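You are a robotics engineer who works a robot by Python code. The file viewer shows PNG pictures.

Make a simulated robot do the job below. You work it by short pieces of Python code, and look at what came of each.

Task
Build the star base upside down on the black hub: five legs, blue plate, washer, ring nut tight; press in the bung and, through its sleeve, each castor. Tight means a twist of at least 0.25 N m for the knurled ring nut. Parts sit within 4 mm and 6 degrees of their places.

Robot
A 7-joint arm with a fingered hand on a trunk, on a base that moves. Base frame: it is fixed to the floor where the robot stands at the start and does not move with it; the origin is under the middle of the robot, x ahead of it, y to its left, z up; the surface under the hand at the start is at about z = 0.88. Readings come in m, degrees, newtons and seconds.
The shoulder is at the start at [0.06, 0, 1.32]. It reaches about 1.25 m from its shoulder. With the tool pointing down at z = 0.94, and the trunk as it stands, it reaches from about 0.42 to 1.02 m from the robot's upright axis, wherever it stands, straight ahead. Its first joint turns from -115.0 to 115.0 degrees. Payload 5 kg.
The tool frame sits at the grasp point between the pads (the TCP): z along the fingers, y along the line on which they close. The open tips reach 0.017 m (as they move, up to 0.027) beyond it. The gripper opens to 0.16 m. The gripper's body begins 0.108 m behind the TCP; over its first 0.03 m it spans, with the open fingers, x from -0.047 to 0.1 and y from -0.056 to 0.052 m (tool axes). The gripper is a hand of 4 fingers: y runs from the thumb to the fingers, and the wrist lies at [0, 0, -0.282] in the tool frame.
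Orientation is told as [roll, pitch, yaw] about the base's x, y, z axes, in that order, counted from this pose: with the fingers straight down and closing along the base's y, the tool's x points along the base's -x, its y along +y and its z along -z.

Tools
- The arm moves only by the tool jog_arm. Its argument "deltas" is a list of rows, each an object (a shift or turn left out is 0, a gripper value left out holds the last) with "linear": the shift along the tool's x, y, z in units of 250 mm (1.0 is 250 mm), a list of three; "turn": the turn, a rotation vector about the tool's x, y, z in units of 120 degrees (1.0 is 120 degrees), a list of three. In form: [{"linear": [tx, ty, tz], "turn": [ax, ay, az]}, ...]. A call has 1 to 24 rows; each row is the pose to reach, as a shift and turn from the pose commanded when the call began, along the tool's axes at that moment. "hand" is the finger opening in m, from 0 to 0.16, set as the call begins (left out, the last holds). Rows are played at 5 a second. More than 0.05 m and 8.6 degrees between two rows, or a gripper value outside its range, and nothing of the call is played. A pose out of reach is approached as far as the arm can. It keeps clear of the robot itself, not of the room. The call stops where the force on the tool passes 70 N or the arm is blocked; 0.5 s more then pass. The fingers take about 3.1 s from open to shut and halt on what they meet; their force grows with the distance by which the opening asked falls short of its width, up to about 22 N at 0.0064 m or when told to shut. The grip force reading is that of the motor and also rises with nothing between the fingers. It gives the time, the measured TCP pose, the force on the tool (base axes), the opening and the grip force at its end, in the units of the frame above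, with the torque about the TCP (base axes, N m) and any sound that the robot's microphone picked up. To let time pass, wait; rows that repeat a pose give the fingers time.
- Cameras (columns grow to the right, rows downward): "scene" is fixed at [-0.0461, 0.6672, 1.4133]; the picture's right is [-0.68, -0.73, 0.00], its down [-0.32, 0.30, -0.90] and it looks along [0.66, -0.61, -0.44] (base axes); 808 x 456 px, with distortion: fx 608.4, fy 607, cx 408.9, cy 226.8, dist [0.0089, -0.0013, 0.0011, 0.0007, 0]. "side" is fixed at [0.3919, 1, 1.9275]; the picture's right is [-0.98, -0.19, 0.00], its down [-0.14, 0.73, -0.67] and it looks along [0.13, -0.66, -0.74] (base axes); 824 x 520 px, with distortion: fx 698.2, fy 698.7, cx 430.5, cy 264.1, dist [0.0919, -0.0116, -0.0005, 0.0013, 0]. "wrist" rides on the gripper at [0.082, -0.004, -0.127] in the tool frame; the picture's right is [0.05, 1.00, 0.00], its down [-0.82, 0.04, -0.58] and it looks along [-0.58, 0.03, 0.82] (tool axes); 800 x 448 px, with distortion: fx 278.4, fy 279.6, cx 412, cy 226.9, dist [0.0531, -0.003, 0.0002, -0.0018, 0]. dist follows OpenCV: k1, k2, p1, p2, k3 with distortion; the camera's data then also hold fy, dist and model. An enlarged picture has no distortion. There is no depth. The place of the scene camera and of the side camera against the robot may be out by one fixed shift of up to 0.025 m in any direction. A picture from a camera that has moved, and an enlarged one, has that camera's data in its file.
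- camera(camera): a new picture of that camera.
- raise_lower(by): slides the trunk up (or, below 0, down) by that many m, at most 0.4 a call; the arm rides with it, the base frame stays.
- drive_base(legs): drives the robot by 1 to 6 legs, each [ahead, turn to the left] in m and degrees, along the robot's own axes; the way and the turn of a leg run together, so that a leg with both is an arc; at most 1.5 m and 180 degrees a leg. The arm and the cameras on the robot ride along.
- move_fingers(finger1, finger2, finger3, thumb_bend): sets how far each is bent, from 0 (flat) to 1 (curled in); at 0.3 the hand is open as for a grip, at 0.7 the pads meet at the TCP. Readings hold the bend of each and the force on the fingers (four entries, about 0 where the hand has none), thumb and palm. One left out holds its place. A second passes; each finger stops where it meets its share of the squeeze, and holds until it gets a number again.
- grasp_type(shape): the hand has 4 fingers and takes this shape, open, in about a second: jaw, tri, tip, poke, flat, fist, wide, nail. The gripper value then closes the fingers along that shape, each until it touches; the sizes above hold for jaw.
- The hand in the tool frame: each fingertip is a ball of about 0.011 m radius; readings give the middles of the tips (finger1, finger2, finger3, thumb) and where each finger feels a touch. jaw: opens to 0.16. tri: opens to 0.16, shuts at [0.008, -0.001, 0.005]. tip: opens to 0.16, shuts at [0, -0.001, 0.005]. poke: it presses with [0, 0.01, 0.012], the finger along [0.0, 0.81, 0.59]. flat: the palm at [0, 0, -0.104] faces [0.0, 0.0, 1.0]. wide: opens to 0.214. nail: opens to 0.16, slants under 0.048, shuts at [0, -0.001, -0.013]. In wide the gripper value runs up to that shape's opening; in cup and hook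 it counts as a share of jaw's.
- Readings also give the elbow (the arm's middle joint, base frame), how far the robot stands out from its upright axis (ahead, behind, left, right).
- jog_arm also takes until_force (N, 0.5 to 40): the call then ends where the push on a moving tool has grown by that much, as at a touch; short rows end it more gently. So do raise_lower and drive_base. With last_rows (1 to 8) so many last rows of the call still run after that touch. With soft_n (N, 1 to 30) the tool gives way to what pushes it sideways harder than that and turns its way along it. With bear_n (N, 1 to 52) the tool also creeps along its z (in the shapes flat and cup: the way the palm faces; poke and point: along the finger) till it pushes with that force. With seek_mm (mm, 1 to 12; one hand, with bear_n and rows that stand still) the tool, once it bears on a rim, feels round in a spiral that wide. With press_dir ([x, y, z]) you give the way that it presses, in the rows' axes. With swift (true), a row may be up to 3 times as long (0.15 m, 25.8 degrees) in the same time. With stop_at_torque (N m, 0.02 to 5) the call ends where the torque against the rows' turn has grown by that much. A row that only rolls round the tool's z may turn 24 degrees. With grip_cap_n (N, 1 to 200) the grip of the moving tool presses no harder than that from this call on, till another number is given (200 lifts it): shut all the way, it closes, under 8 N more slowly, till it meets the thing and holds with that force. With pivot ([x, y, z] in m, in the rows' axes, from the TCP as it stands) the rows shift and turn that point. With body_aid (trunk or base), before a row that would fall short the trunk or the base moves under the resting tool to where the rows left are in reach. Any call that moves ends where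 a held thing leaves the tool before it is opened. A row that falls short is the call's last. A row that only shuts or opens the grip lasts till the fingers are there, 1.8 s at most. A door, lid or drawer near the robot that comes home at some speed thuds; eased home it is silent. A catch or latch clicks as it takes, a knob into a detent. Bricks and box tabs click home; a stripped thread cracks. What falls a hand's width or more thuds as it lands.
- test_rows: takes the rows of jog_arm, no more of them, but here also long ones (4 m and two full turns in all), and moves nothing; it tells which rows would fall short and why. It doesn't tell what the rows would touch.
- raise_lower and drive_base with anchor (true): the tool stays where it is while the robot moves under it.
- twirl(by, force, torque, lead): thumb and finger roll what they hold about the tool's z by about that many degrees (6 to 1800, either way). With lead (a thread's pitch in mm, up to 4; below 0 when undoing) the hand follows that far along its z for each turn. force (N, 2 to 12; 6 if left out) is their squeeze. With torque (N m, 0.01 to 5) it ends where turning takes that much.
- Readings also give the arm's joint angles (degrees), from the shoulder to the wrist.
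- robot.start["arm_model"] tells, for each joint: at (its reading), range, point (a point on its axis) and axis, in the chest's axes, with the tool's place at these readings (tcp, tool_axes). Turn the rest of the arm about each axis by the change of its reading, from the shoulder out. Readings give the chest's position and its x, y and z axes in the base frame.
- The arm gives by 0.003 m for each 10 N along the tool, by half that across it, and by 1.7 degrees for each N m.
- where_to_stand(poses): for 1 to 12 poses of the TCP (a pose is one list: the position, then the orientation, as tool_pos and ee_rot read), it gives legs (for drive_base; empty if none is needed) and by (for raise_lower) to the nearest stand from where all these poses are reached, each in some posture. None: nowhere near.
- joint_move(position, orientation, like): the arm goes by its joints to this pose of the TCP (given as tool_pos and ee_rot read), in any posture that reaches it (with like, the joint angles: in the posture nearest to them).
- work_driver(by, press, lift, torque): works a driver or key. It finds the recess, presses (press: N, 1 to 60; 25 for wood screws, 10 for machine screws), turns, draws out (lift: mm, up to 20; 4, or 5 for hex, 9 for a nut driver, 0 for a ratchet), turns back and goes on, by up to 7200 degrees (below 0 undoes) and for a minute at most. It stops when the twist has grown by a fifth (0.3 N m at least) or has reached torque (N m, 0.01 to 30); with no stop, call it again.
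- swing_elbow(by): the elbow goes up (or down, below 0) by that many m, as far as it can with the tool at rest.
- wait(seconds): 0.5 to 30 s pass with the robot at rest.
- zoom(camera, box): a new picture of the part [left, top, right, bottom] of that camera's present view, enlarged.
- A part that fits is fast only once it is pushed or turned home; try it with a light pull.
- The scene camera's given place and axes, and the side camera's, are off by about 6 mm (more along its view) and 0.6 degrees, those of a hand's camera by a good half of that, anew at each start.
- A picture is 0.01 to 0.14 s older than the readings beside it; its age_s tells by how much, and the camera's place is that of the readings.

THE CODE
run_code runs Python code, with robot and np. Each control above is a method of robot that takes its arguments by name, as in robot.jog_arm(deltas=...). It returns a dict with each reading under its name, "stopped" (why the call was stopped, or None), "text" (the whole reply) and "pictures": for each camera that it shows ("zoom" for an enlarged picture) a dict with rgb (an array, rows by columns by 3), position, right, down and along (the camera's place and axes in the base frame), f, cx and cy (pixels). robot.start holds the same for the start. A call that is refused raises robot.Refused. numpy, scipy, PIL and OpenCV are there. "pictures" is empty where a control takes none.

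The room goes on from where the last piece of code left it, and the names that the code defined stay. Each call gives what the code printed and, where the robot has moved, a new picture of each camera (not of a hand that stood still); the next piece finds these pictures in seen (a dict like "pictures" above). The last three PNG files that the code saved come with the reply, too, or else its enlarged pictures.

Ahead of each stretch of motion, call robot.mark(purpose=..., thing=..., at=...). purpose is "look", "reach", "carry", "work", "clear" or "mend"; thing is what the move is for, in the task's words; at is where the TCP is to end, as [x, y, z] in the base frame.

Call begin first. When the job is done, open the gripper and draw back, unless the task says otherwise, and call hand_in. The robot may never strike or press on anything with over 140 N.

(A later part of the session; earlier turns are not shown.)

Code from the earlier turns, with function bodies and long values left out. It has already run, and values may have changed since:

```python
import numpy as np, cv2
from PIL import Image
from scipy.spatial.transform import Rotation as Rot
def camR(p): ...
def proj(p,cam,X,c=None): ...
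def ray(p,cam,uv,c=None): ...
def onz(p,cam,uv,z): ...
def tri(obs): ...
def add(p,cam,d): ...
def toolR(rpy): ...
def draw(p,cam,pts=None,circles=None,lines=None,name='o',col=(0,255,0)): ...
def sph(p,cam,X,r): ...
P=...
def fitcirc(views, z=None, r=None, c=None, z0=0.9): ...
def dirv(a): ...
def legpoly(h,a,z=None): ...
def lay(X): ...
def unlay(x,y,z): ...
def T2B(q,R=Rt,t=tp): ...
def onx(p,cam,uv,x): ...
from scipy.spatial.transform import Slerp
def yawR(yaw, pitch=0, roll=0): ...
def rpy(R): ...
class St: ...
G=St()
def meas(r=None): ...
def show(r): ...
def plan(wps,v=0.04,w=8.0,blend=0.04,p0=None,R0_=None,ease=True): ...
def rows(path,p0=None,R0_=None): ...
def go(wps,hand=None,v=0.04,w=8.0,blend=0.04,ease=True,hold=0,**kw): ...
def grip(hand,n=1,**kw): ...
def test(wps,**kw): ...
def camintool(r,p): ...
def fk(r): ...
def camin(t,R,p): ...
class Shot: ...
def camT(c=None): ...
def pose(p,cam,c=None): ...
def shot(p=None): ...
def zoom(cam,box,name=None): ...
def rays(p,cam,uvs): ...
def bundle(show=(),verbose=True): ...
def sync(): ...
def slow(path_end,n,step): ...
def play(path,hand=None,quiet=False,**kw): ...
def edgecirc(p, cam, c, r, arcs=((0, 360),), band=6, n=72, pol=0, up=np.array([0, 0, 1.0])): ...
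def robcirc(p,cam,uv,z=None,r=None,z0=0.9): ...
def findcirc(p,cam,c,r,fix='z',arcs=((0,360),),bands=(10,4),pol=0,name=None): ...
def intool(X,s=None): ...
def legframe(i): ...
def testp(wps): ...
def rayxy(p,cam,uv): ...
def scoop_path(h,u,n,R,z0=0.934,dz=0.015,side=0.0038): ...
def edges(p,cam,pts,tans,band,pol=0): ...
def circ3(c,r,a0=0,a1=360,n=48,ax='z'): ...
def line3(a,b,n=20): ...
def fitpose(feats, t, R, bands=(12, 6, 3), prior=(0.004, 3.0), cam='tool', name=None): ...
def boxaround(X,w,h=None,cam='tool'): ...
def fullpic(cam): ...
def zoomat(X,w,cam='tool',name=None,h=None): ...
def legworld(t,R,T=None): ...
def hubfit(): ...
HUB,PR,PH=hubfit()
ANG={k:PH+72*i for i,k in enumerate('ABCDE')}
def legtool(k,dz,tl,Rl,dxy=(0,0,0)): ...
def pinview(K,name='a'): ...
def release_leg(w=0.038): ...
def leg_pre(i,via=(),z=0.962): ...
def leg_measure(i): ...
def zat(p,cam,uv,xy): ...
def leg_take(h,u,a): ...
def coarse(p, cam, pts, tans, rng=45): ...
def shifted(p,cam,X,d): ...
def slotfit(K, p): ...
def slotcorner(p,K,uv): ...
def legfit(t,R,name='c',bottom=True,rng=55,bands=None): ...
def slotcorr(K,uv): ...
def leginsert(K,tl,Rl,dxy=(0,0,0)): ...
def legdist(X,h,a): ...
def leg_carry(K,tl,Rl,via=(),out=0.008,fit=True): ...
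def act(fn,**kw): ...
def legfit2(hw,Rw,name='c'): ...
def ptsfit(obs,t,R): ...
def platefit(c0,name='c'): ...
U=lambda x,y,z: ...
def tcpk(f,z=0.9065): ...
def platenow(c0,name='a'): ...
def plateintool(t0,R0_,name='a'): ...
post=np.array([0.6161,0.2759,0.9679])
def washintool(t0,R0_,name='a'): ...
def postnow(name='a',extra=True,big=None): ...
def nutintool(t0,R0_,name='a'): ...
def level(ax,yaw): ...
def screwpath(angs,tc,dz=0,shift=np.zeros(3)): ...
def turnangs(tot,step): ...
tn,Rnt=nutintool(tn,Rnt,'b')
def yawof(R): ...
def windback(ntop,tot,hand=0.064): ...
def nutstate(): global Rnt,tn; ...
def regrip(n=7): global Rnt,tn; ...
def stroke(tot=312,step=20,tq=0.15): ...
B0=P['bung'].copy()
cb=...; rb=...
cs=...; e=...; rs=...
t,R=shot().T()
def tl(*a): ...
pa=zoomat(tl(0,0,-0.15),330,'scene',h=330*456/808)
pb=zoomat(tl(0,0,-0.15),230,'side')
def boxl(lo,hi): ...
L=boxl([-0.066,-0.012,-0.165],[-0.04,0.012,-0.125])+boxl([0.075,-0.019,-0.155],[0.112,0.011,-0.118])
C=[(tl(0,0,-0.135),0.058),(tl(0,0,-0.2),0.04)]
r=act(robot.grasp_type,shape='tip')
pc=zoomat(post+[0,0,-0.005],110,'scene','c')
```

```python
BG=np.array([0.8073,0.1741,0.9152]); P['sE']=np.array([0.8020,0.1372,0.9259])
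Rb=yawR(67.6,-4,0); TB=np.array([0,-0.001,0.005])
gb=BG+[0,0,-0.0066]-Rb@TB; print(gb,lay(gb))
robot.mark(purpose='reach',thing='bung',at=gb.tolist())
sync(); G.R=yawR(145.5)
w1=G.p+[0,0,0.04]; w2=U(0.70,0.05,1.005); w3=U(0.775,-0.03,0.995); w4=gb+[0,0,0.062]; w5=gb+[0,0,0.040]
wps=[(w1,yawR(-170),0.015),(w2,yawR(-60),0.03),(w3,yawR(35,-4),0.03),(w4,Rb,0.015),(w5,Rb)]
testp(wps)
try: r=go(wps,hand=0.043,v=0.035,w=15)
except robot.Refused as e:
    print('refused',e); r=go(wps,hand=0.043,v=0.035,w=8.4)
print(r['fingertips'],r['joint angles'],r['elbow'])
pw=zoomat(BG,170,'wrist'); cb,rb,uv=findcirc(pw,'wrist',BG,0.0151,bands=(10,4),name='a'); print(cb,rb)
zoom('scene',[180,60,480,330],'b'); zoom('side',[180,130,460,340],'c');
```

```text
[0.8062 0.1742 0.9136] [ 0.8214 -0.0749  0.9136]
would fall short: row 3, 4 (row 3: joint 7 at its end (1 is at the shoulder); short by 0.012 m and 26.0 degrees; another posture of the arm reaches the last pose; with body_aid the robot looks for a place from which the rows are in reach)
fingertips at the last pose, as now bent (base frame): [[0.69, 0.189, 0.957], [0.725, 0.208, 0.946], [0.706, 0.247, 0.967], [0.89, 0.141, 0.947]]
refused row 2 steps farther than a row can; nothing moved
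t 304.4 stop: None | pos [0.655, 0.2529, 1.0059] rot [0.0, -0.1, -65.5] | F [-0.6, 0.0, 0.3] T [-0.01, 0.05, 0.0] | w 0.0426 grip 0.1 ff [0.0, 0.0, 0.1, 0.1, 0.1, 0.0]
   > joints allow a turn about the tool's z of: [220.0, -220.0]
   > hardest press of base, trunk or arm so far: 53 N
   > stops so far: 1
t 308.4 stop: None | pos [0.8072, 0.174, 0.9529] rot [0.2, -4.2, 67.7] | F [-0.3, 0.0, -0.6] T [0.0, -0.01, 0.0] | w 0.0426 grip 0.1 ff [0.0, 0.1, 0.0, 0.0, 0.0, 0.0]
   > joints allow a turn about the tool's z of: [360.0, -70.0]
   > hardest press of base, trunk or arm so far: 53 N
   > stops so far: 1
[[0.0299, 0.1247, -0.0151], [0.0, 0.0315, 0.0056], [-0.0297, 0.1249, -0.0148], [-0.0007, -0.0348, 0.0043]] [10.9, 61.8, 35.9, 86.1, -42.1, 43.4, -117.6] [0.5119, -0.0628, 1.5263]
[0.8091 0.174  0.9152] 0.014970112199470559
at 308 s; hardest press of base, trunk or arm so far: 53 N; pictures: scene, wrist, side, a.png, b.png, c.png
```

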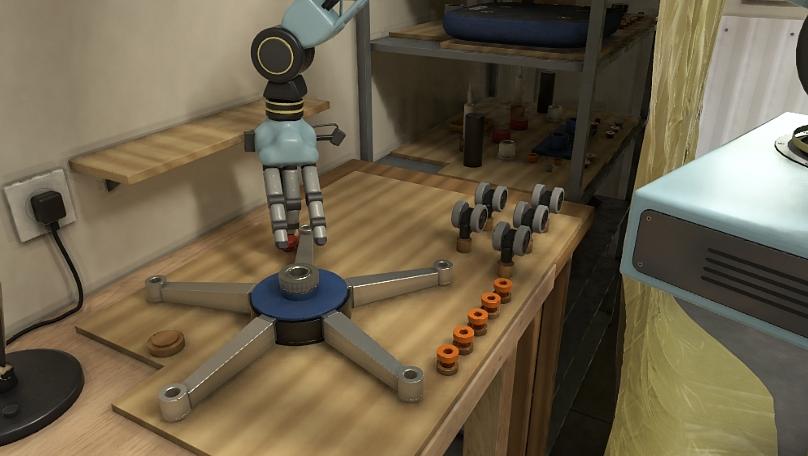

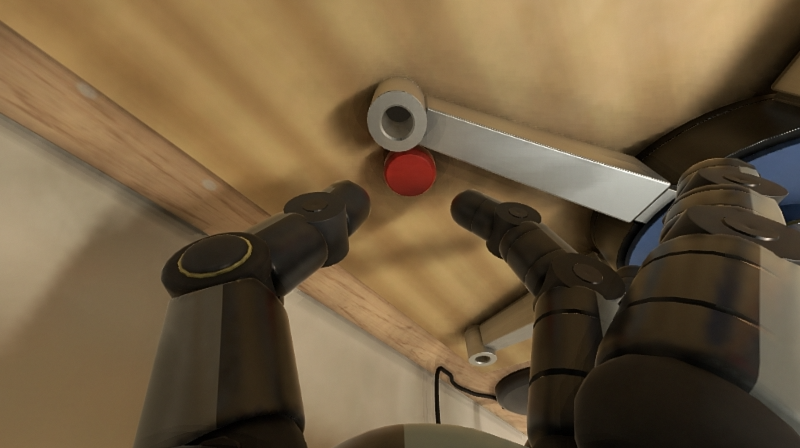

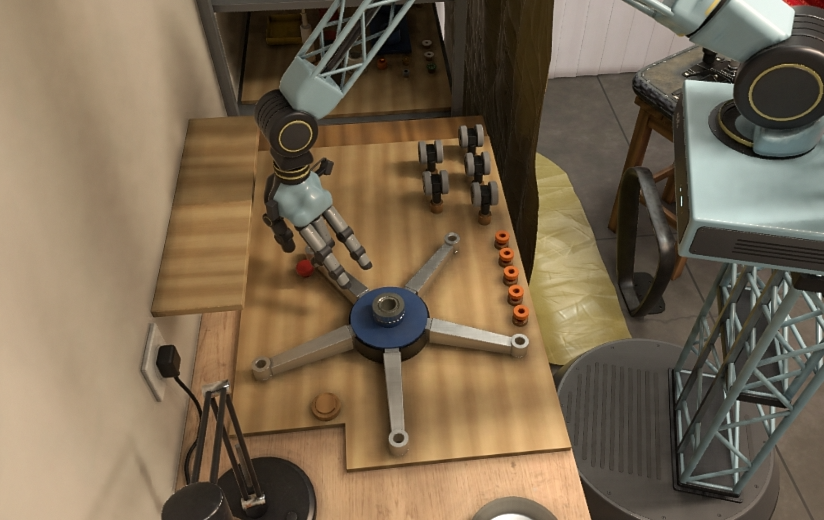

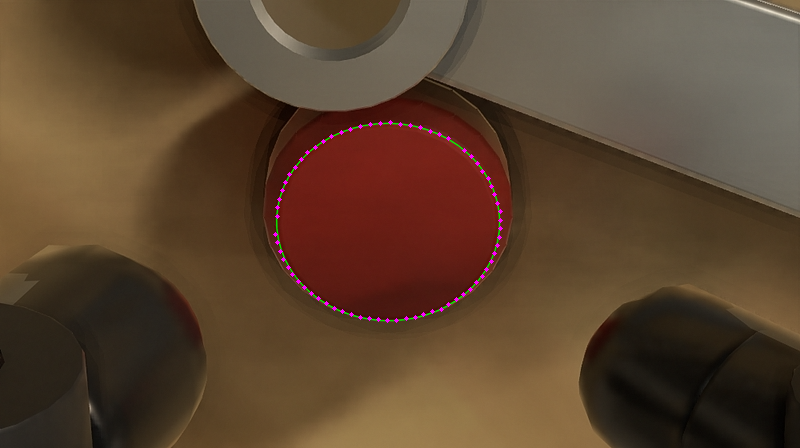

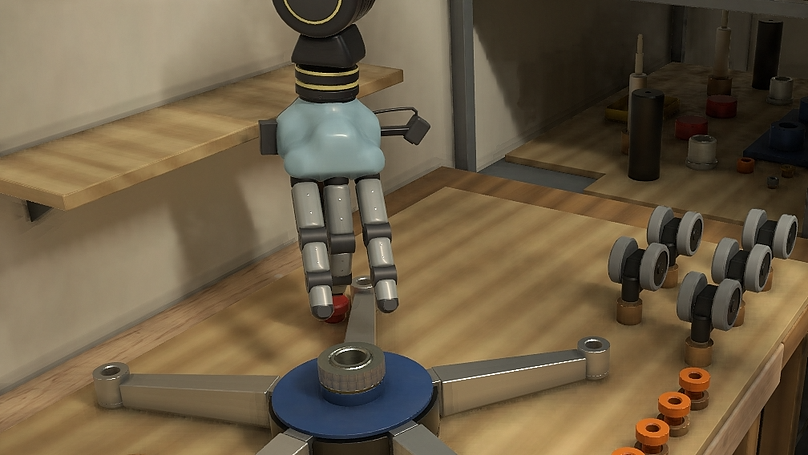

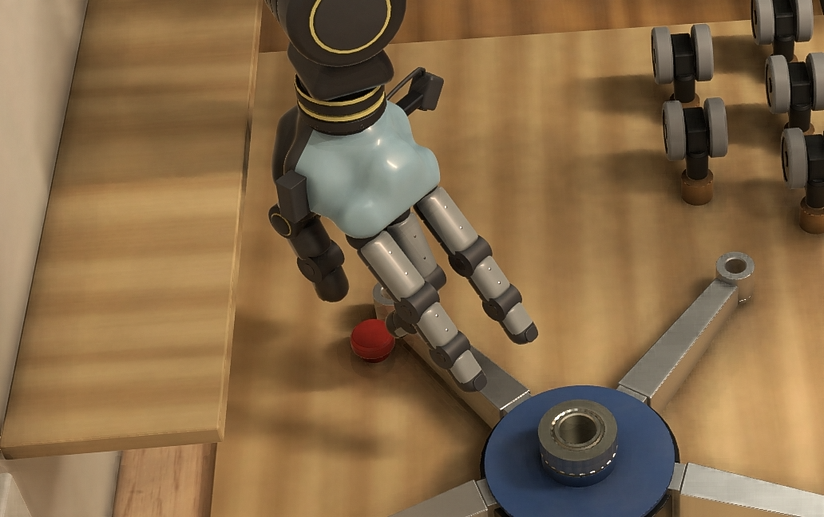

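```python
pz=zoomat(P['sE'],170,'wrist'); cs,rs,uv=findcirc(pz,'wrist',P['sE']+[0.0018,0,0],0.0152,bands=(10,4),name='a'); print(cs,rs)
pf=zoom('wrist',[340,60,700,262],'b')
eE=dirv(323.6); nE=dirv(53.6)
def en(X): d=np.array(X)-cs; return np.round(np.array([d@eE,d@nE,X[2]])*1000,1)
gb2=np.r_[cb[:2],BG[2]]+[0,0,-0.0066]-Rb@TB
for f in G.r['fingertips']: print(en(gb2+Rb@np.array(f)))
print('bung',en(cb))
def legtop(e): return 0.9215+(0.932-0.9215)*(-e-0.015)/0.143
draw(pf,'wrist',lines=[[cs*[1,1,0]+eE*e+nE*s*hw+[0,0,legtop(e)] for e,hw in ((-0.015,0.0098),(-0.158,0.0145))] for s in (-1,1)],name='c');
```

```text
[0.8029 0.137  0.9259] 0.015465192693468343
[-131.4  -27.3  926.6]
[-48.5  25.6 908. ]
[-146.    30.4  930.4]
[ 15.7  42.2 909.3]
bung [-17.   33.4 915.2]
at 308 s; hardest press of base, trunk or arm so far: 53 N; pictures: a.png, b.png, c.png
```

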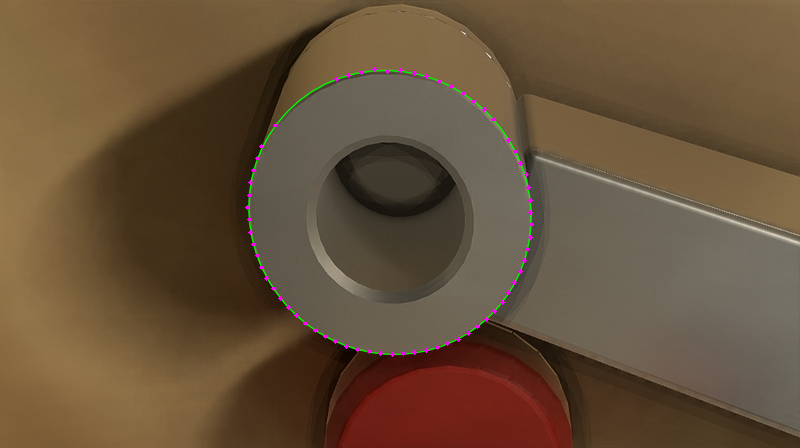

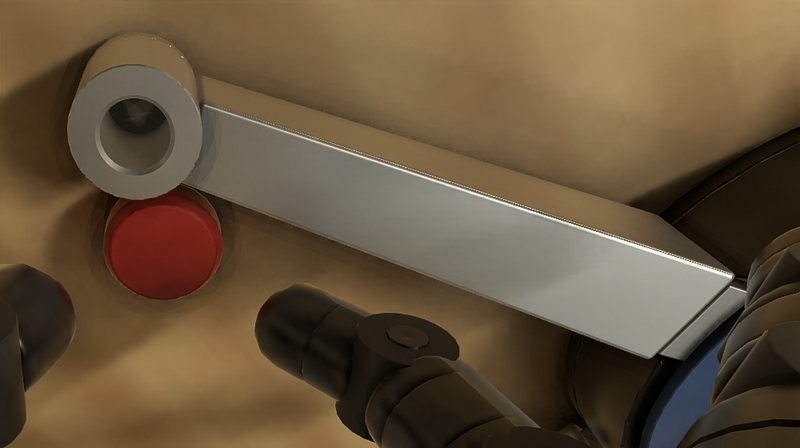

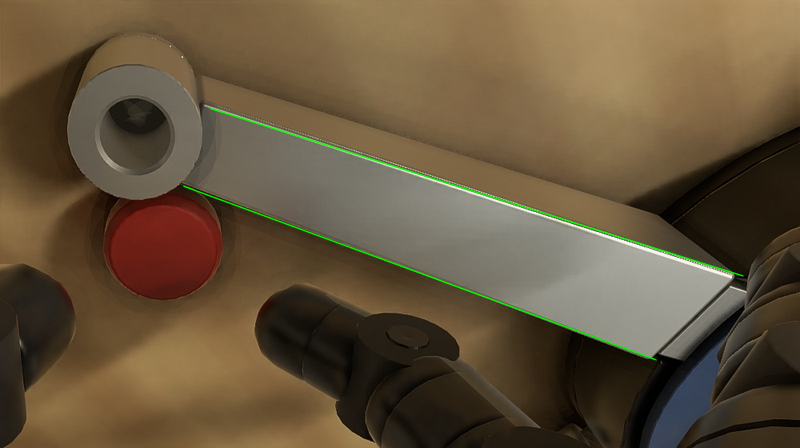

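```python
sync(); G.R=Rb
path=plan([(gb2+[0,0,0.028],Rb,0.005),(gb2+[0,0,0.002],Rb)],v=0.005)+[(gb2+[0,0,0.001],Rb),(gb2,Rb)]
r=play(path,until_force=2.5); print(r['fingertips'],r.get('touch'))
def bungintool(t0,R0_,name='a'):
    pw=zoomat(t0,150,'tool')
    X,T=circ3([0,0,0],0.0150,n=60)
    sh=coarse(pw,'tool',X@R0_.T+t0,T@R0_.T,rng=30); t0=onz(pw,'tool',proj(pw,'tool',t0)[0]+sh,t0[2])
    F=[(pw,(X,T)),(pw,circ3([0,0,-0.0104],0.0169,n=16,a0=-40,a1=40))]
    F=F[:1]
    t,R,rms=fitpose(F,t0.copy(),R0_.copy(),bands=(6,4,3),prior=(0.003,2.0),cam='tool',name=name); print(t,'axis',R[:,2],rms); return t,R
tb,Rbt=bungintool(intool(np.r_[cb[:2],BG[2]]),shot().T()[1].T)
t,R=shot().T(); print('bung',t+R@tb)
for f in r['fingertips']: print(en(t+R@np.array(f)))
zoomat(BG,90,'side','b');
```

```text
t 310.9 stop: stopped in row 10: the force on the tool changed by as much as was asked; the commanded pose now lies on the row's line, as far along as the tool got | pos [0.8079, 0.1748, 0.9187] rot [0.1, -4.2, 67.4] | F [0.8, 0.6, 1.0] T [0.0, 0.07, -0.06] | w 0.0427 grip 0.1 ff [0.0, 1.0, 0.0, 0.0, 0.0, 0.0]
   > touch: [-, [0.008, 0.0517, -0.005], -, -]
   > joints allow a turn about the tool's z of: [360.0, -70.0]
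   > hardest press of base, trunk or arm so far: 53 N
   > stops so far: 1
   > stopped in row 10: the force on the tool changed by as much as was asked; the commanded pose now lies on the row's line, as far along as the tool got
[[0.0299, 0.1247, -0.0151], [-0.0005, 0.0312, 0.0057], [-0.0297, 0.1249, -0.0148], [-0.0007, -0.0348, 0.0043]] [None, [0.008, 0.0517, -0.005], None, None]
[ 0.0004 -0.0008  0.0046] axis [-0.0812  0.0036 -0.9967] 0.2637475996124108
bung [0.809  0.1737 0.9151]
[-131.2  -27.   932.9]
[-48.2  26.4 914.2]
[-145.7   30.6  936.9]
[ 15.8  42.4 915.4]
at 311 s; hardest press of base, trunk or arm so far: 53 N; pictures: scene, wrist, side, a.png, b.png
```

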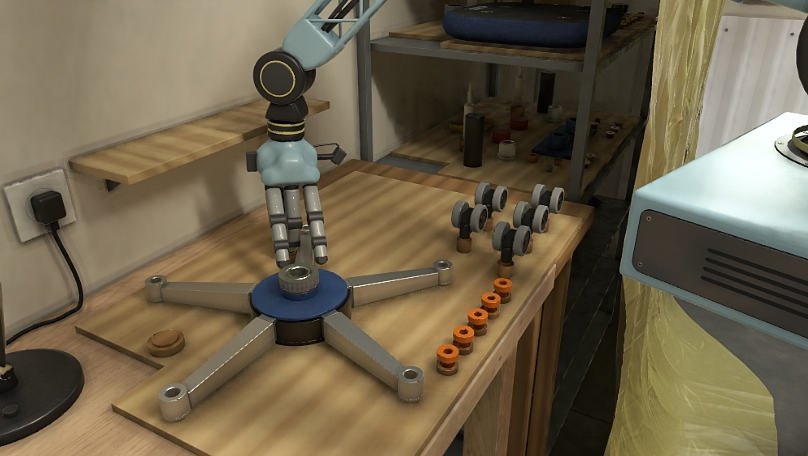

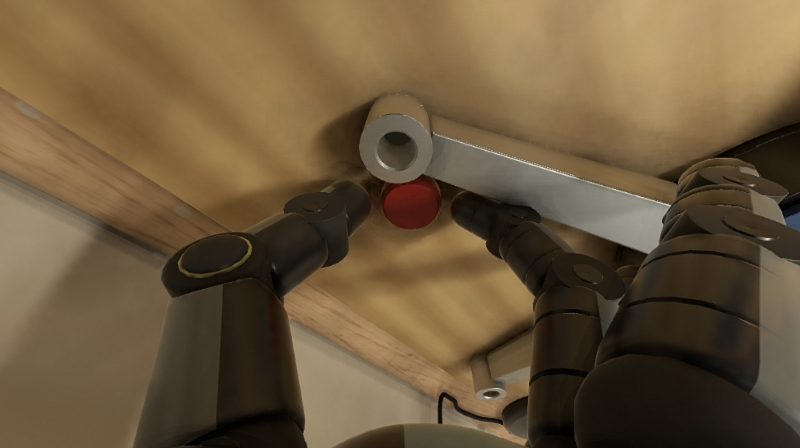

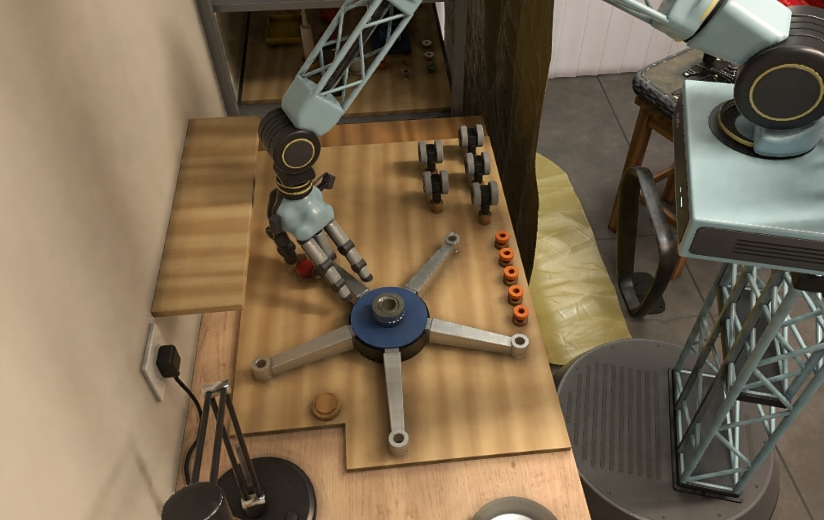

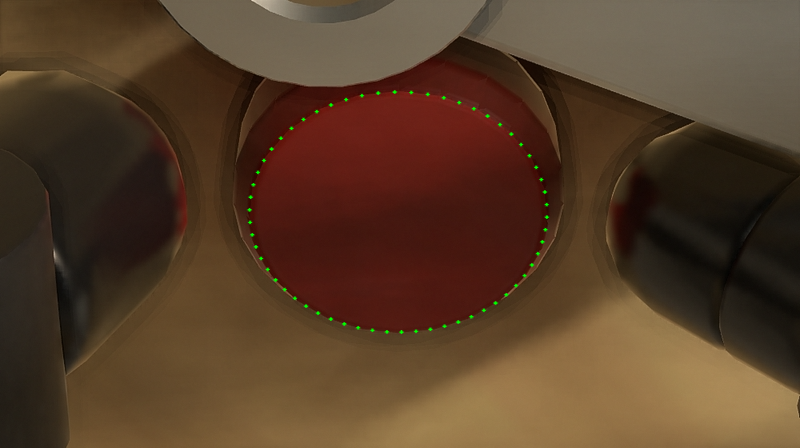

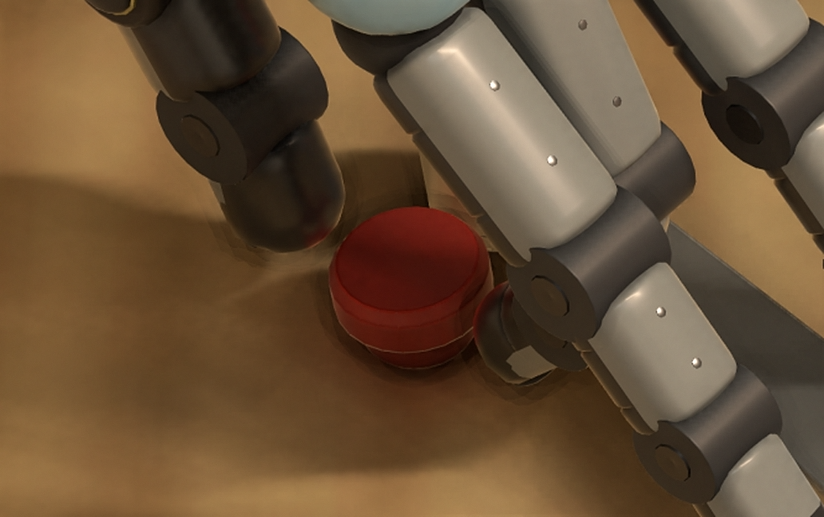

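```python
sync(); G.R=yawR(67.4,-4,0)
Rb=yawR(64.8,-3,-5)
t,R=shot().T(); cbw=t+R@tb
gb3=np.r_[(cbw+0.0007*nE)[:2],0]-np.r_[(Rb@np.array([0,-0.001,0.005]))[:2],0]; gb3[2]=0.9140
p0=G.p.copy()
sl=Slerp([0,1],Rot.from_matrix([G.R,Rb]))
path=[(p0+(gb3-p0)*np.array([a,a,b]),sl(a).as_matrix()) for a,b in ((0.3,0.05),(0.65,0.3),(1,0.6),(1,0.85),(1,1))]
r=play(path,until_force=2.5); print(r['fingertips'],r.get('touch'))
tb,Rbt=bungintool(intool(cbw),shot().T()[1].T)
t,R=shot().T(); print('bung',t+R@tb)
for f in r['fingertips']: print(en(t+R@np.array(f)))
zoomat(BG,90,'side','b');
```

```text
t 312.1 stop: None | pos [0.8081, 0.1753, 0.9144] rot [4.9, -3.4, 65.2] | F [-0.8, 0.5, 1.2] T [-0.02, -0.01, 0.03] | w 0.0417 grip 0.0 ff [0.0, 0.0, 0.0, 0.0, 1.1, 0.0]
   > touch: [-, -, -, [0.0074, -0.0394, 0.0188]]
   > joints allow a turn about the tool's z of: [350.0, -60.0]
   > hardest press of base, trunk or arm so far: 53 N
   > stops so far: 1
[[0.0299, 0.1247, -0.0151], [0.0002, 0.0317, 0.0069], [-0.0297, 0.1249, -0.0148], [-0.0001, -0.0343, 0.0037]] [None, None, None, [0.0074, -0.0394, 0.0188]]
[-0.0004 -0.0008 -0.0002] axis [-0.067   0.0856 -0.9941] 0.385024919432677
bung [0.8093 0.1738 0.915 ]
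[-131.6  -22.6  938.6]
[-48.9  26.5 910.6]
[-143.8   35.7  941.8]
[ 15.7  40.2 908.3]
at 312 s; hardest press of base, trunk or arm so far: 53 N; pictures: scene, wrist, side, a.png, b.png
```

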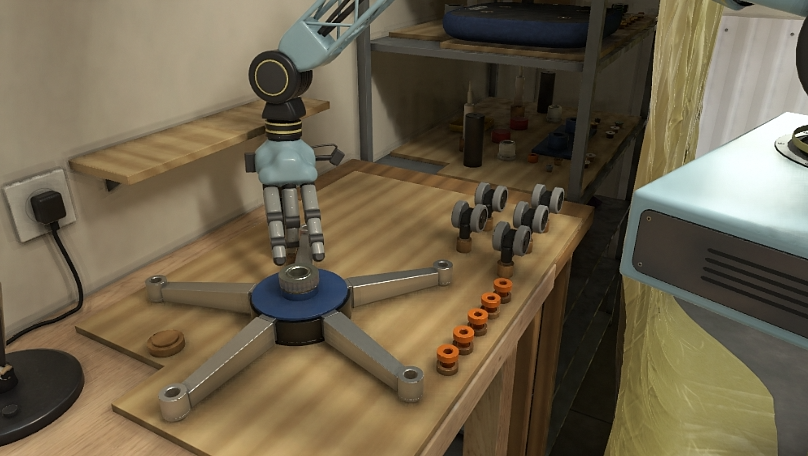

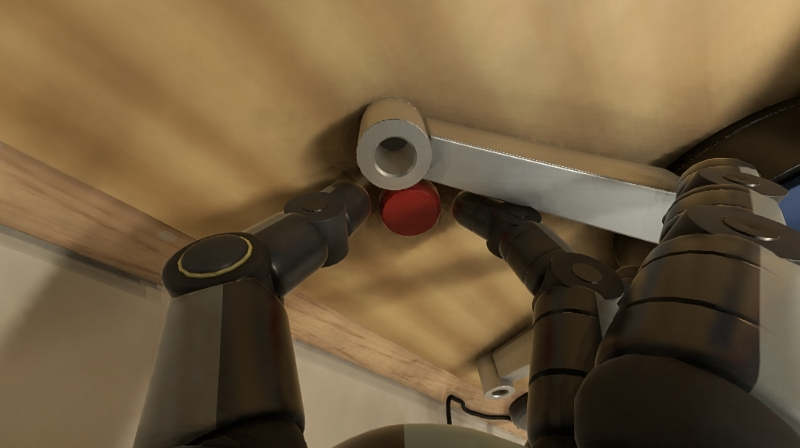

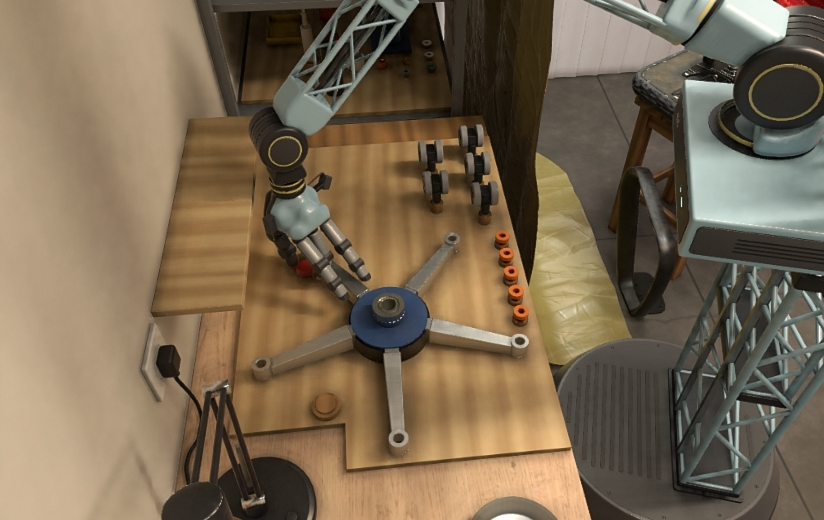

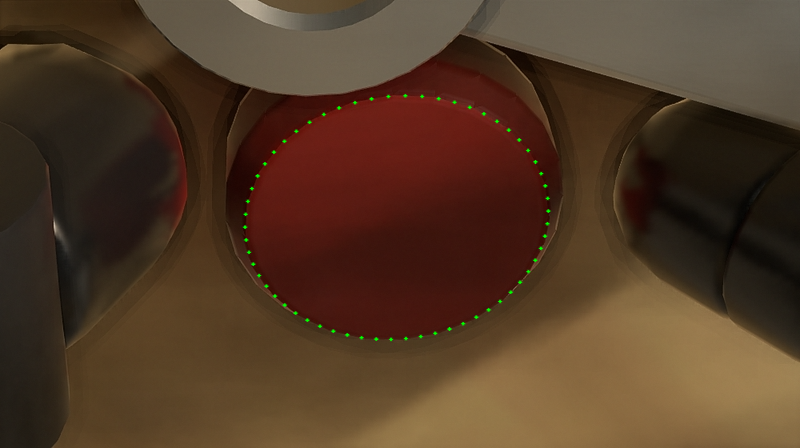

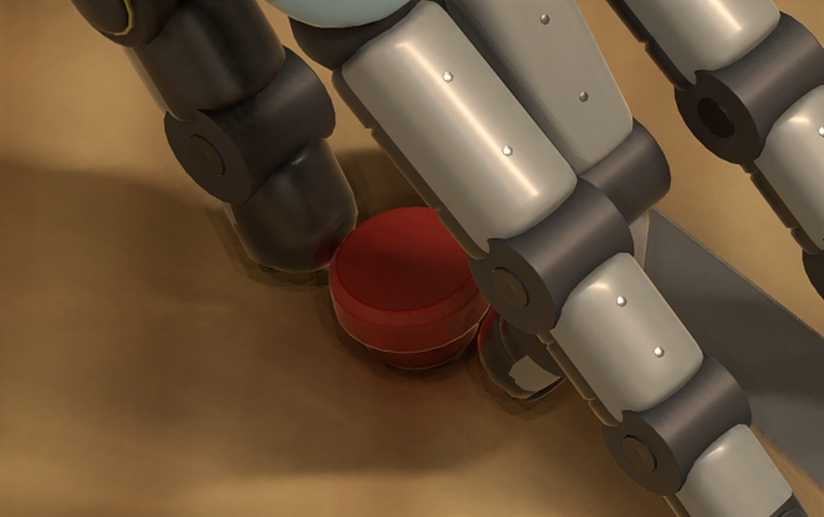

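```python
sync(); G.R=Rb
r=play([(G.p+[0,0,0.0003],Rb)]*6,hand=0.0,grip_cap_n=16); print(r['fingertips'],r.get('touch'))
tb,Rbt=bungintool(tb,Rbt)
zoomat(BG,90,'side','b');
```

```text
t 314.6 stop: None | pos [0.806, 0.1735, 0.9154] rot [5.2, -3.3, 65.7] | F [-2.8, -2.3, 2.0] T [0.1, 0.13, 0.38] | w 0.0283 grip 15.9 ff [5.0, 16.4, 0.0, 0.1, 15.2, 0.0]
   > mean force: [-3.2, -1.88, 1.06]
   > touch: [[0.0225, 0.1036, -0.0049], [0.0001, 0.0159, 0.0058], -, [0.0004, -0.0168, 0.0037]]
   > joints allow a turn about the tool's z of: [350.0, -60.0]
   > hardest press of base, trunk or arm so far: 53 N
   > stops so far: 1
[[0.0297, 0.1068, -0.0003], [0.0004, 0.023, 0.0061], [-0.0303, 0.0949, 0.0042], [-0.0003, -0.0273, 0.0039]] [[0.0225, 0.1036, -0.0049], [0.0001, 0.0159, 0.0058], None, [0.0004, -0.0168, 0.0037]]
[-0.0006 -0.0005 -0.001 ] axis [-0.0618  0.0791 -0.9949] 0.2696664396011161
at 315 s; hardest press of base, trunk or arm so far: 53 N; pictures: scene, wrist, side, a.png, b.png
```

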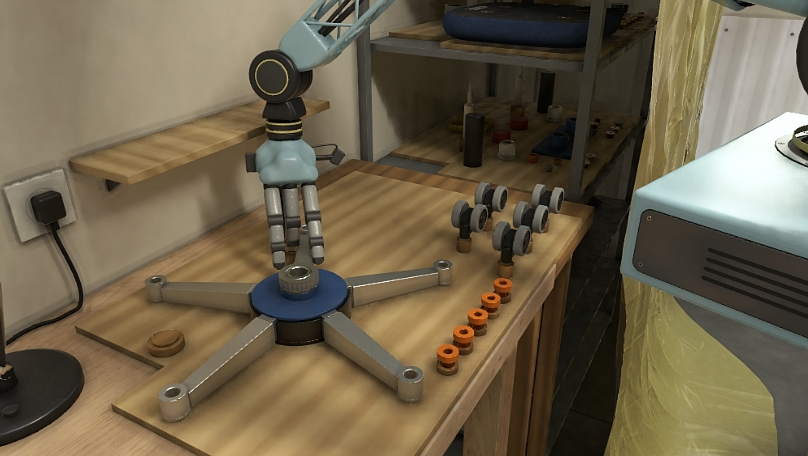

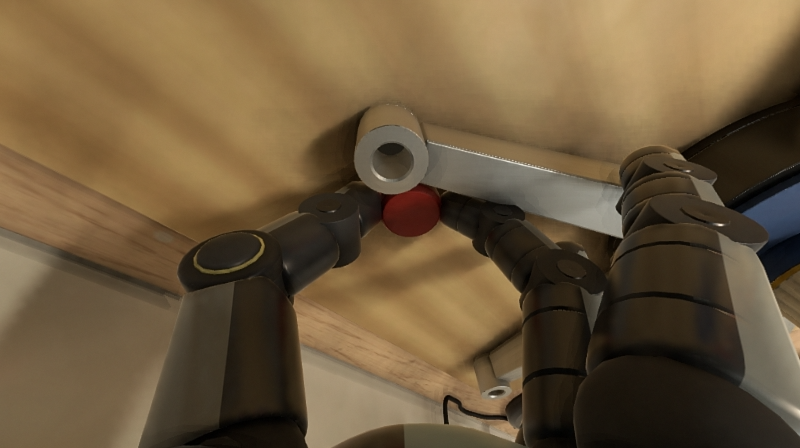

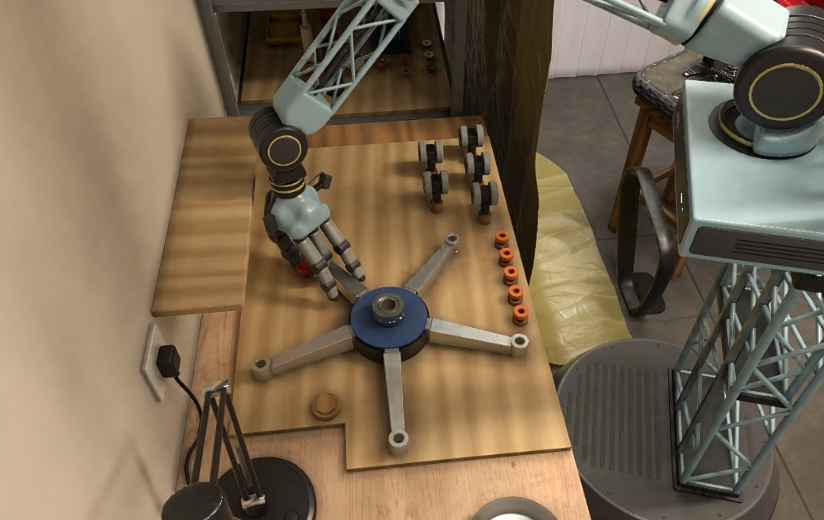

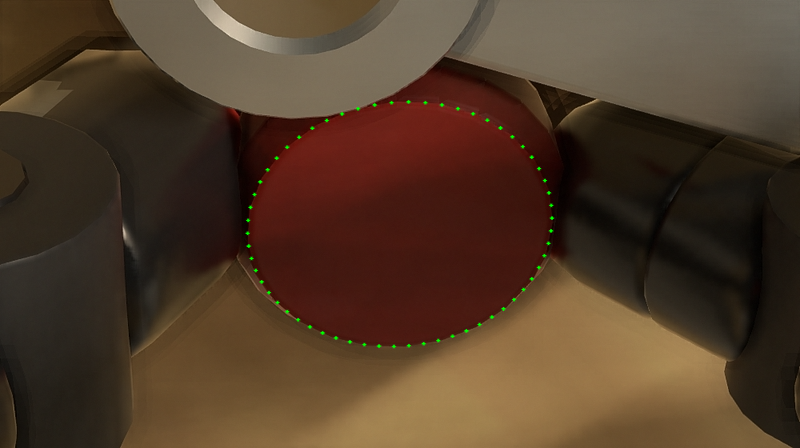

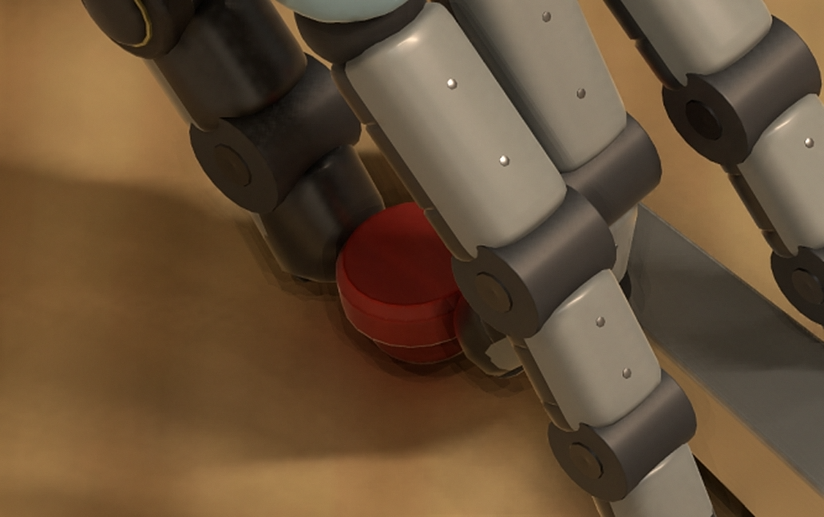

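```python
robot.mark(purpose='carry',thing='bung',at=[0.616,0.276,0.985])
sync(); G.R=Rb; p0=G.p.copy(); fy=dirv(64.8+90)
axb=np.array([-0.062,0.083,-0.9946]); Rp_=level(axb,-20)
foot_t=tb-axb*0.0225
end=post+[0,0,0.006]-Rp_@foot_t; print(end)
w1=p0+[0,0,0.014]; w2=p0+0.02*fy+[0,0,0.04]; w3=p0+0.065*fy+[0,0,0.088]; w4=end+[0.004,-0.003,0.012]
wps=[(w1,Rb,0.006),(w2,Rb,0.015),(w3,level(axb,48),0.03),(w4,Rp_,0.01),(end,Rp_)]
path=[(p0+[0,0,0.002],Rb),(p0+[0,0,0.006],Rb)]+plan(wps,v=0.022,w=8.4,p0=p0+[0,0,0.006])
r=play(path); print(r['fingertips'],r.get('touch'),r['elbow'])
tb,Rbt=bungintool(tb,Rbt,'b')
t,R=shot().T(); print('bung top',t+R@tb,R@Rbt[:,2])
pc=zoomat(post+[0,0,0.012],100,'scene'); 
def bunglines(c,Rm): return [circ3([0,0,z],r_,n=60)[0]@Rm.T+c for z,r_ in ((0,0.015),(-0.0104,0.0169),(-0.0215,0.01225))]
draw(pc,'scene',circles=[(post,0.014)],lines=bunglines(t+R@tb,R@Rbt),name='c')
ps=zoomat(post+[0,0,0.012],100,'side'); draw(ps,'side',circles=[(post,0.014)],lines=bunglines(t+R@tb,R@Rbt),name='a');
```

```text
[0.6158 0.2766 0.9955]
t 318.9 stop: None | pos [0.6168, 0.2756, 0.9963] rot [4.9, -3.5, -19.5] | F [0.3, 0.5, -0.3] T [0.0, -0.02, -0.02] | w 0.0283 grip 16.1 ff [0.0, 14.8, 0.0, 0.0, 14.7, 0.0]
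   > touch: [-, [-0.0001, 0.0163, 0.0061], -, [-0.0006, -0.017, 0.0038]]
   > joints allow a turn about the tool's z of: [270.0, -180.0]
   > hardest press of base, trunk or arm so far: 53 N
   > stops so far: 1
[[0.0302, 0.1002, 0.0034], [0.0004, 0.023, 0.0061], [-0.0303, 0.0949, 0.0042], [-0.0003, -0.0273, 0.0039]] [None, [-0.0001, 0.0163, 0.0061], None, [-0.0006, -0.017, 0.0038]] [0.4014, 0.1127, 1.6715]
[-0.0007 -0.0004 -0.0009] axis [-0.0614  0.0761 -0.9952] 0.26760088238011376
bung top [0.617  0.2746 0.9967] [-0.0016 -0.0093  1.    ]
at 319 s; hardest press of base, trunk or arm so far: 53 N; pictures: scene, wrist, side, b.png, c.png, a.png
```

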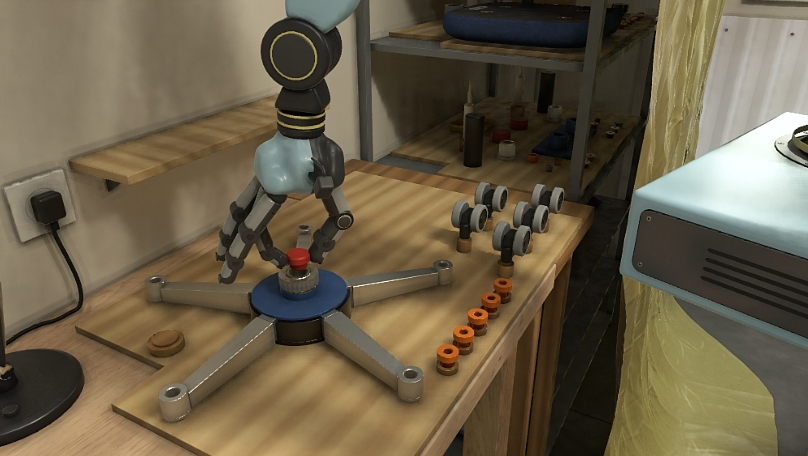

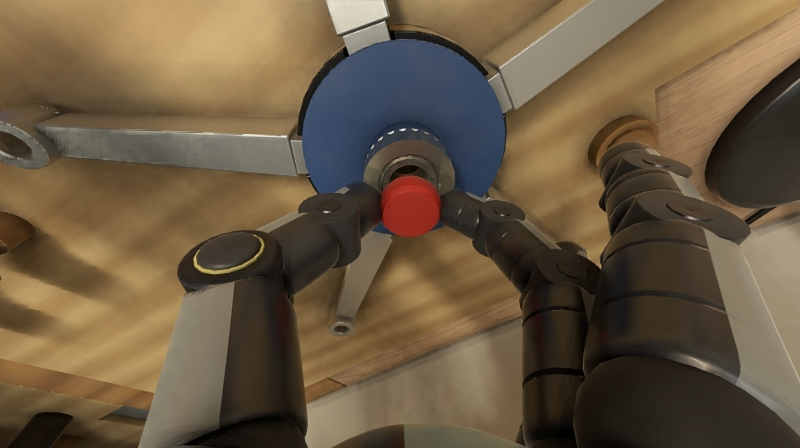

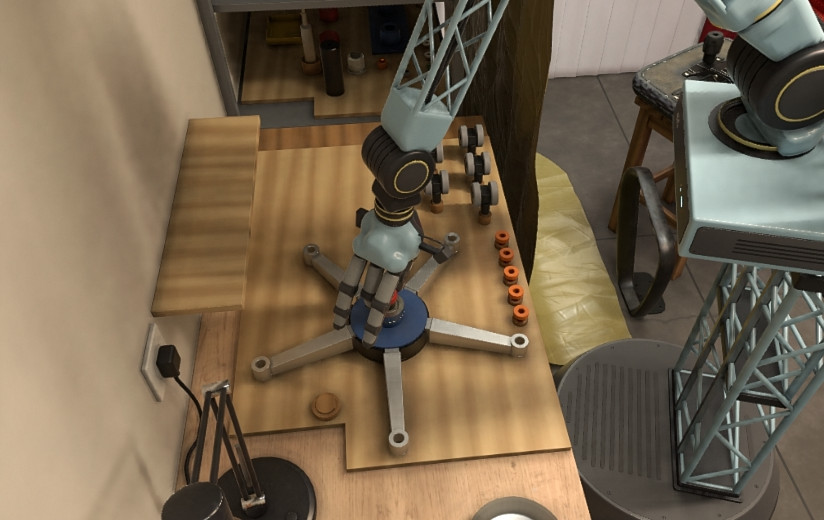

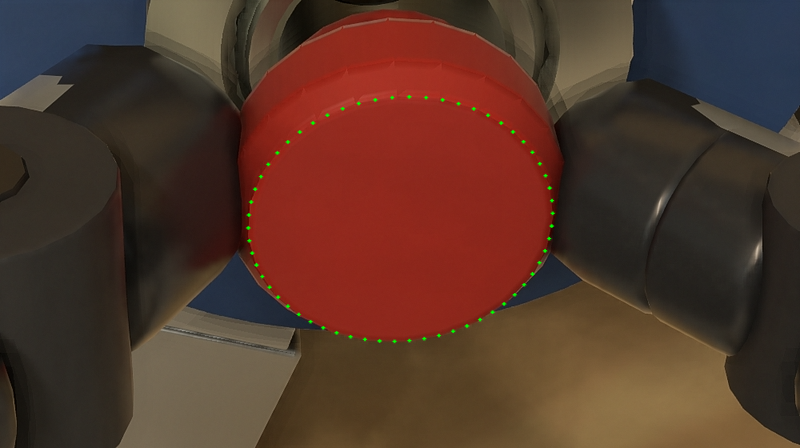

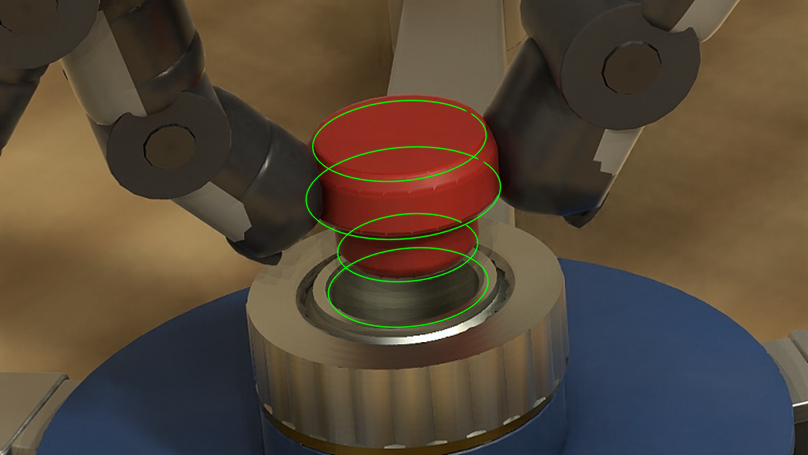

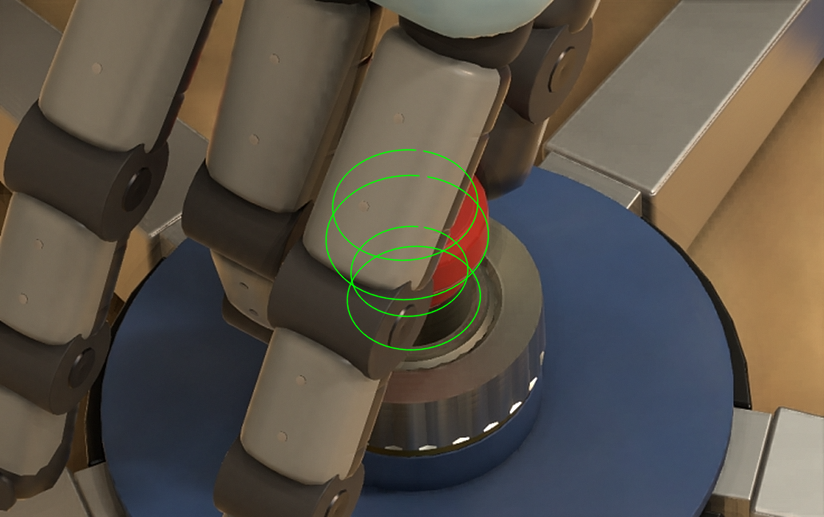

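```python
def sockfit(k,cams=('scene','side'),name=None,c0=None,r=0.01525,z=0.9258):
    c0=np.r_[HUB[:2]+0.2323*dirv(ANG[k])[:2],z] if c0 is None else c0; F=[]; est=[]
    X,T=circ3([0,0,0],r,n=48); X2,T2=circ3([0,0,0],0.0091,n=32)
    for cam in cams:
        p=zoomat(c0,100 if cam!='wrist' else 140,cam); sh=coarse(p,cam,np.r_[X,X2]+c0,np.r_[T,T2],rng=45); est.append(onz(p,cam,proj(p,cam,c0)[0]+sh,z)); F+=[(p,(X,T),cam),(p,(X2,T2),cam)]
    c,R,rms=fitpose(F,np.mean(est,0),np.eye(3),bands=(6,4,3),prior=[0.003,0.003,0.001,0.3,0.3,0.3],name=name)
    d=c-np.r_[HUB[:2]+0.2323*dirv(ANG[k])[:2],z]
    print(k,c,lay(c),'along %.1f across %.1f'%(1000*d@dirv(ANG[k]),1000*d@dirv(ANG[k]+90)),'rms %.2f'%rms,np.round((est[0]-est[-1])*1000,1)); return c
HUB=np.array(HUB)
for k in 'ABCDE': P['s'+k]=sockfit(k,name='a' if k=='E' else None)
def nutnow(name='b'):
    c0=np.r_[post[:2],0.9668]; pz=zoomat(c0,170,'wrist')
    F=[(pz,circ3([0,0,0],0.0276,n=60),'wrist'),(pz,circ3([0,0,0],0.01915,n=48),'wrist'),(pz,circ3([0,0,0.0011],0.0140,n=48),'wrist')]
    X=np.concatenate([f[1][0] for f in F]); T=np.concatenate([f[1][1] for f in F])
    sh=coarse(pz,'wrist',X+c0,T,rng=25); c0=onz(pz,'wrist',proj(pz,'wrist',c0)[0]+sh,c0[2])
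    c,R,rms=fitpose(F,c0,np.eye(3),bands=(5,3),prior=[0.003,0.003,0.001,0.2,0.2,0.2],cam='wrist',name=name); print('nut seen',c,rms); return c
cn_=nutnow()
```

```text
A [0.8051 0.4095 0.9262] [0.8907 0.15   0.9262] along -1.0 across -0.9 rms 0.28 [ 1.3 -0.4  0. ]
B [0.547  0.4977 0.9264] [0.6708 0.3113 0.9264] along 0.4 across -0.9 rms 0.50 [0.4 0.1 0. ]
C [0.3845 0.2763 0.9265] [0.4496 0.1487 0.9265] along -0.4 across 0.9 rms 0.29 [0.5 0.8 0. ]
D [0.5429 0.056  0.9263] [ 0.5348 -0.1089  0.9263] along -0.7 across -0.4 rms 0.29 [ 0.3 -0.6  0. ]
E [0.8052 0.1402 0.926 ] [ 0.8103 -0.107   0.926 ] along -0.0 across 3.1 rms 0.28 [0.4 0.4 0. ]
nut seen [0.616  0.2762 0.9675] 0.6929989430205343
at 319 s; hardest press of base, trunk or arm so far: 53 N; pictures: a.png, b.png
```

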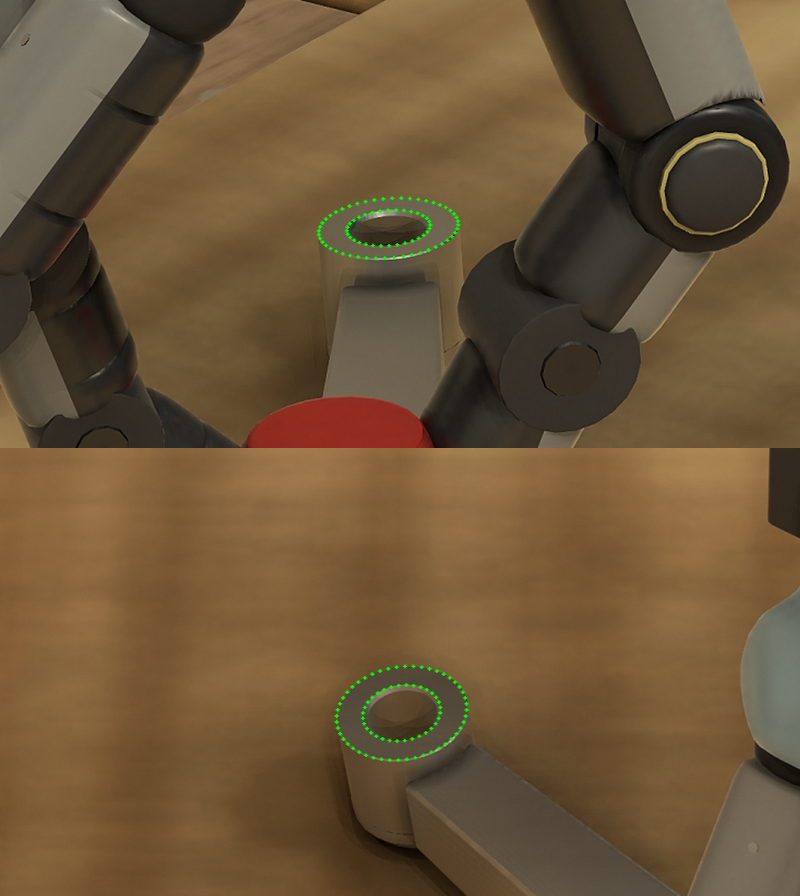

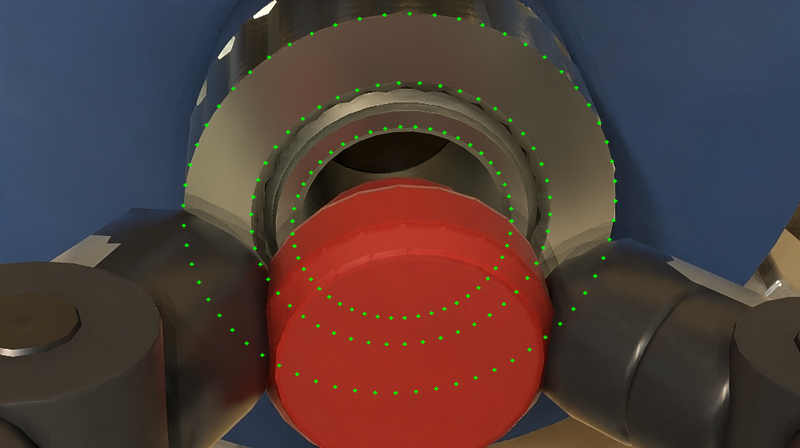

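```python
sync(); d=np.array([-0.0009,0.0013,0])
path=[(G.p+d*min(1,(i+1)/2)+np.array([0,0,-z]),Rp_) for i,z in enumerate([0.001,0.0025,0.004,0.0055,0.007,0.0085,0.010,0.0115,0.013])]
r=play(path,until_force=5); print(r['fingertips'],r.get('touch'))
tb,Rbt=bungintool(tb,Rbt,'b')
t,R=shot().T(); print('bung top',t+R@tb,R@Rbt[:,2])
pc=zoomat(post+[0,0,0.008],100,'scene'); draw(pc,'scene',circles=[(post,0.014)],lines=bunglines(t+R@tb,R@Rbt),name=None); Image.fromarray(pc['rgb']).save('c.png')
```

```text
t 321.4 stop: stopped in row 9: the force on the tool changed by as much as was asked; the commanded pose now lies on the row's line, as far along as the tool got | pos [0.6162, 0.2781, 0.9851] rot [4.7, -3.4, -20.0] | F [0.2, -0.9, 2.1] T [-0.08, 0.01, 0.02] | w 0.0283 grip 15.9 ff [0.0, 15.1, 0.0, 0.1, 17.4, 0.0]
   > touch: [-, [-0.0002, 0.0162, 0.0062], -, [0.0, -0.0189, 0.006]]
   > joints allow a turn about the tool's z of: [270.0, -190.0]
   > hardest press of base, trunk or arm so far: 53 N
   > stops so far: 1
   > stopped in row 9: the force on the tool changed by as much as was asked; the commanded pose now lies on the row's line, as far along as the tool got
[[0.0302, 0.1002, 0.0034], [0.0004, 0.023, 0.0061], [-0.0303, 0.0949, 0.0042], [-0.0003, -0.0273, 0.0039]] [None, [-0.0002, 0.0162, 0.0062], None, [0.0, -0.0189, 0.006]]
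[-0.0006 -0.0004 -0.001 ] axis [-0.0498  0.078  -0.9957] 0.30905091196616713
bung top [0.6173 0.2766 0.9867] [-0.0125 -0.0012  0.9999]
at 321 s; hardest press of base, trunk or arm so far: 53 N; pictures: scene, wrist, side, b.png, c.png
```

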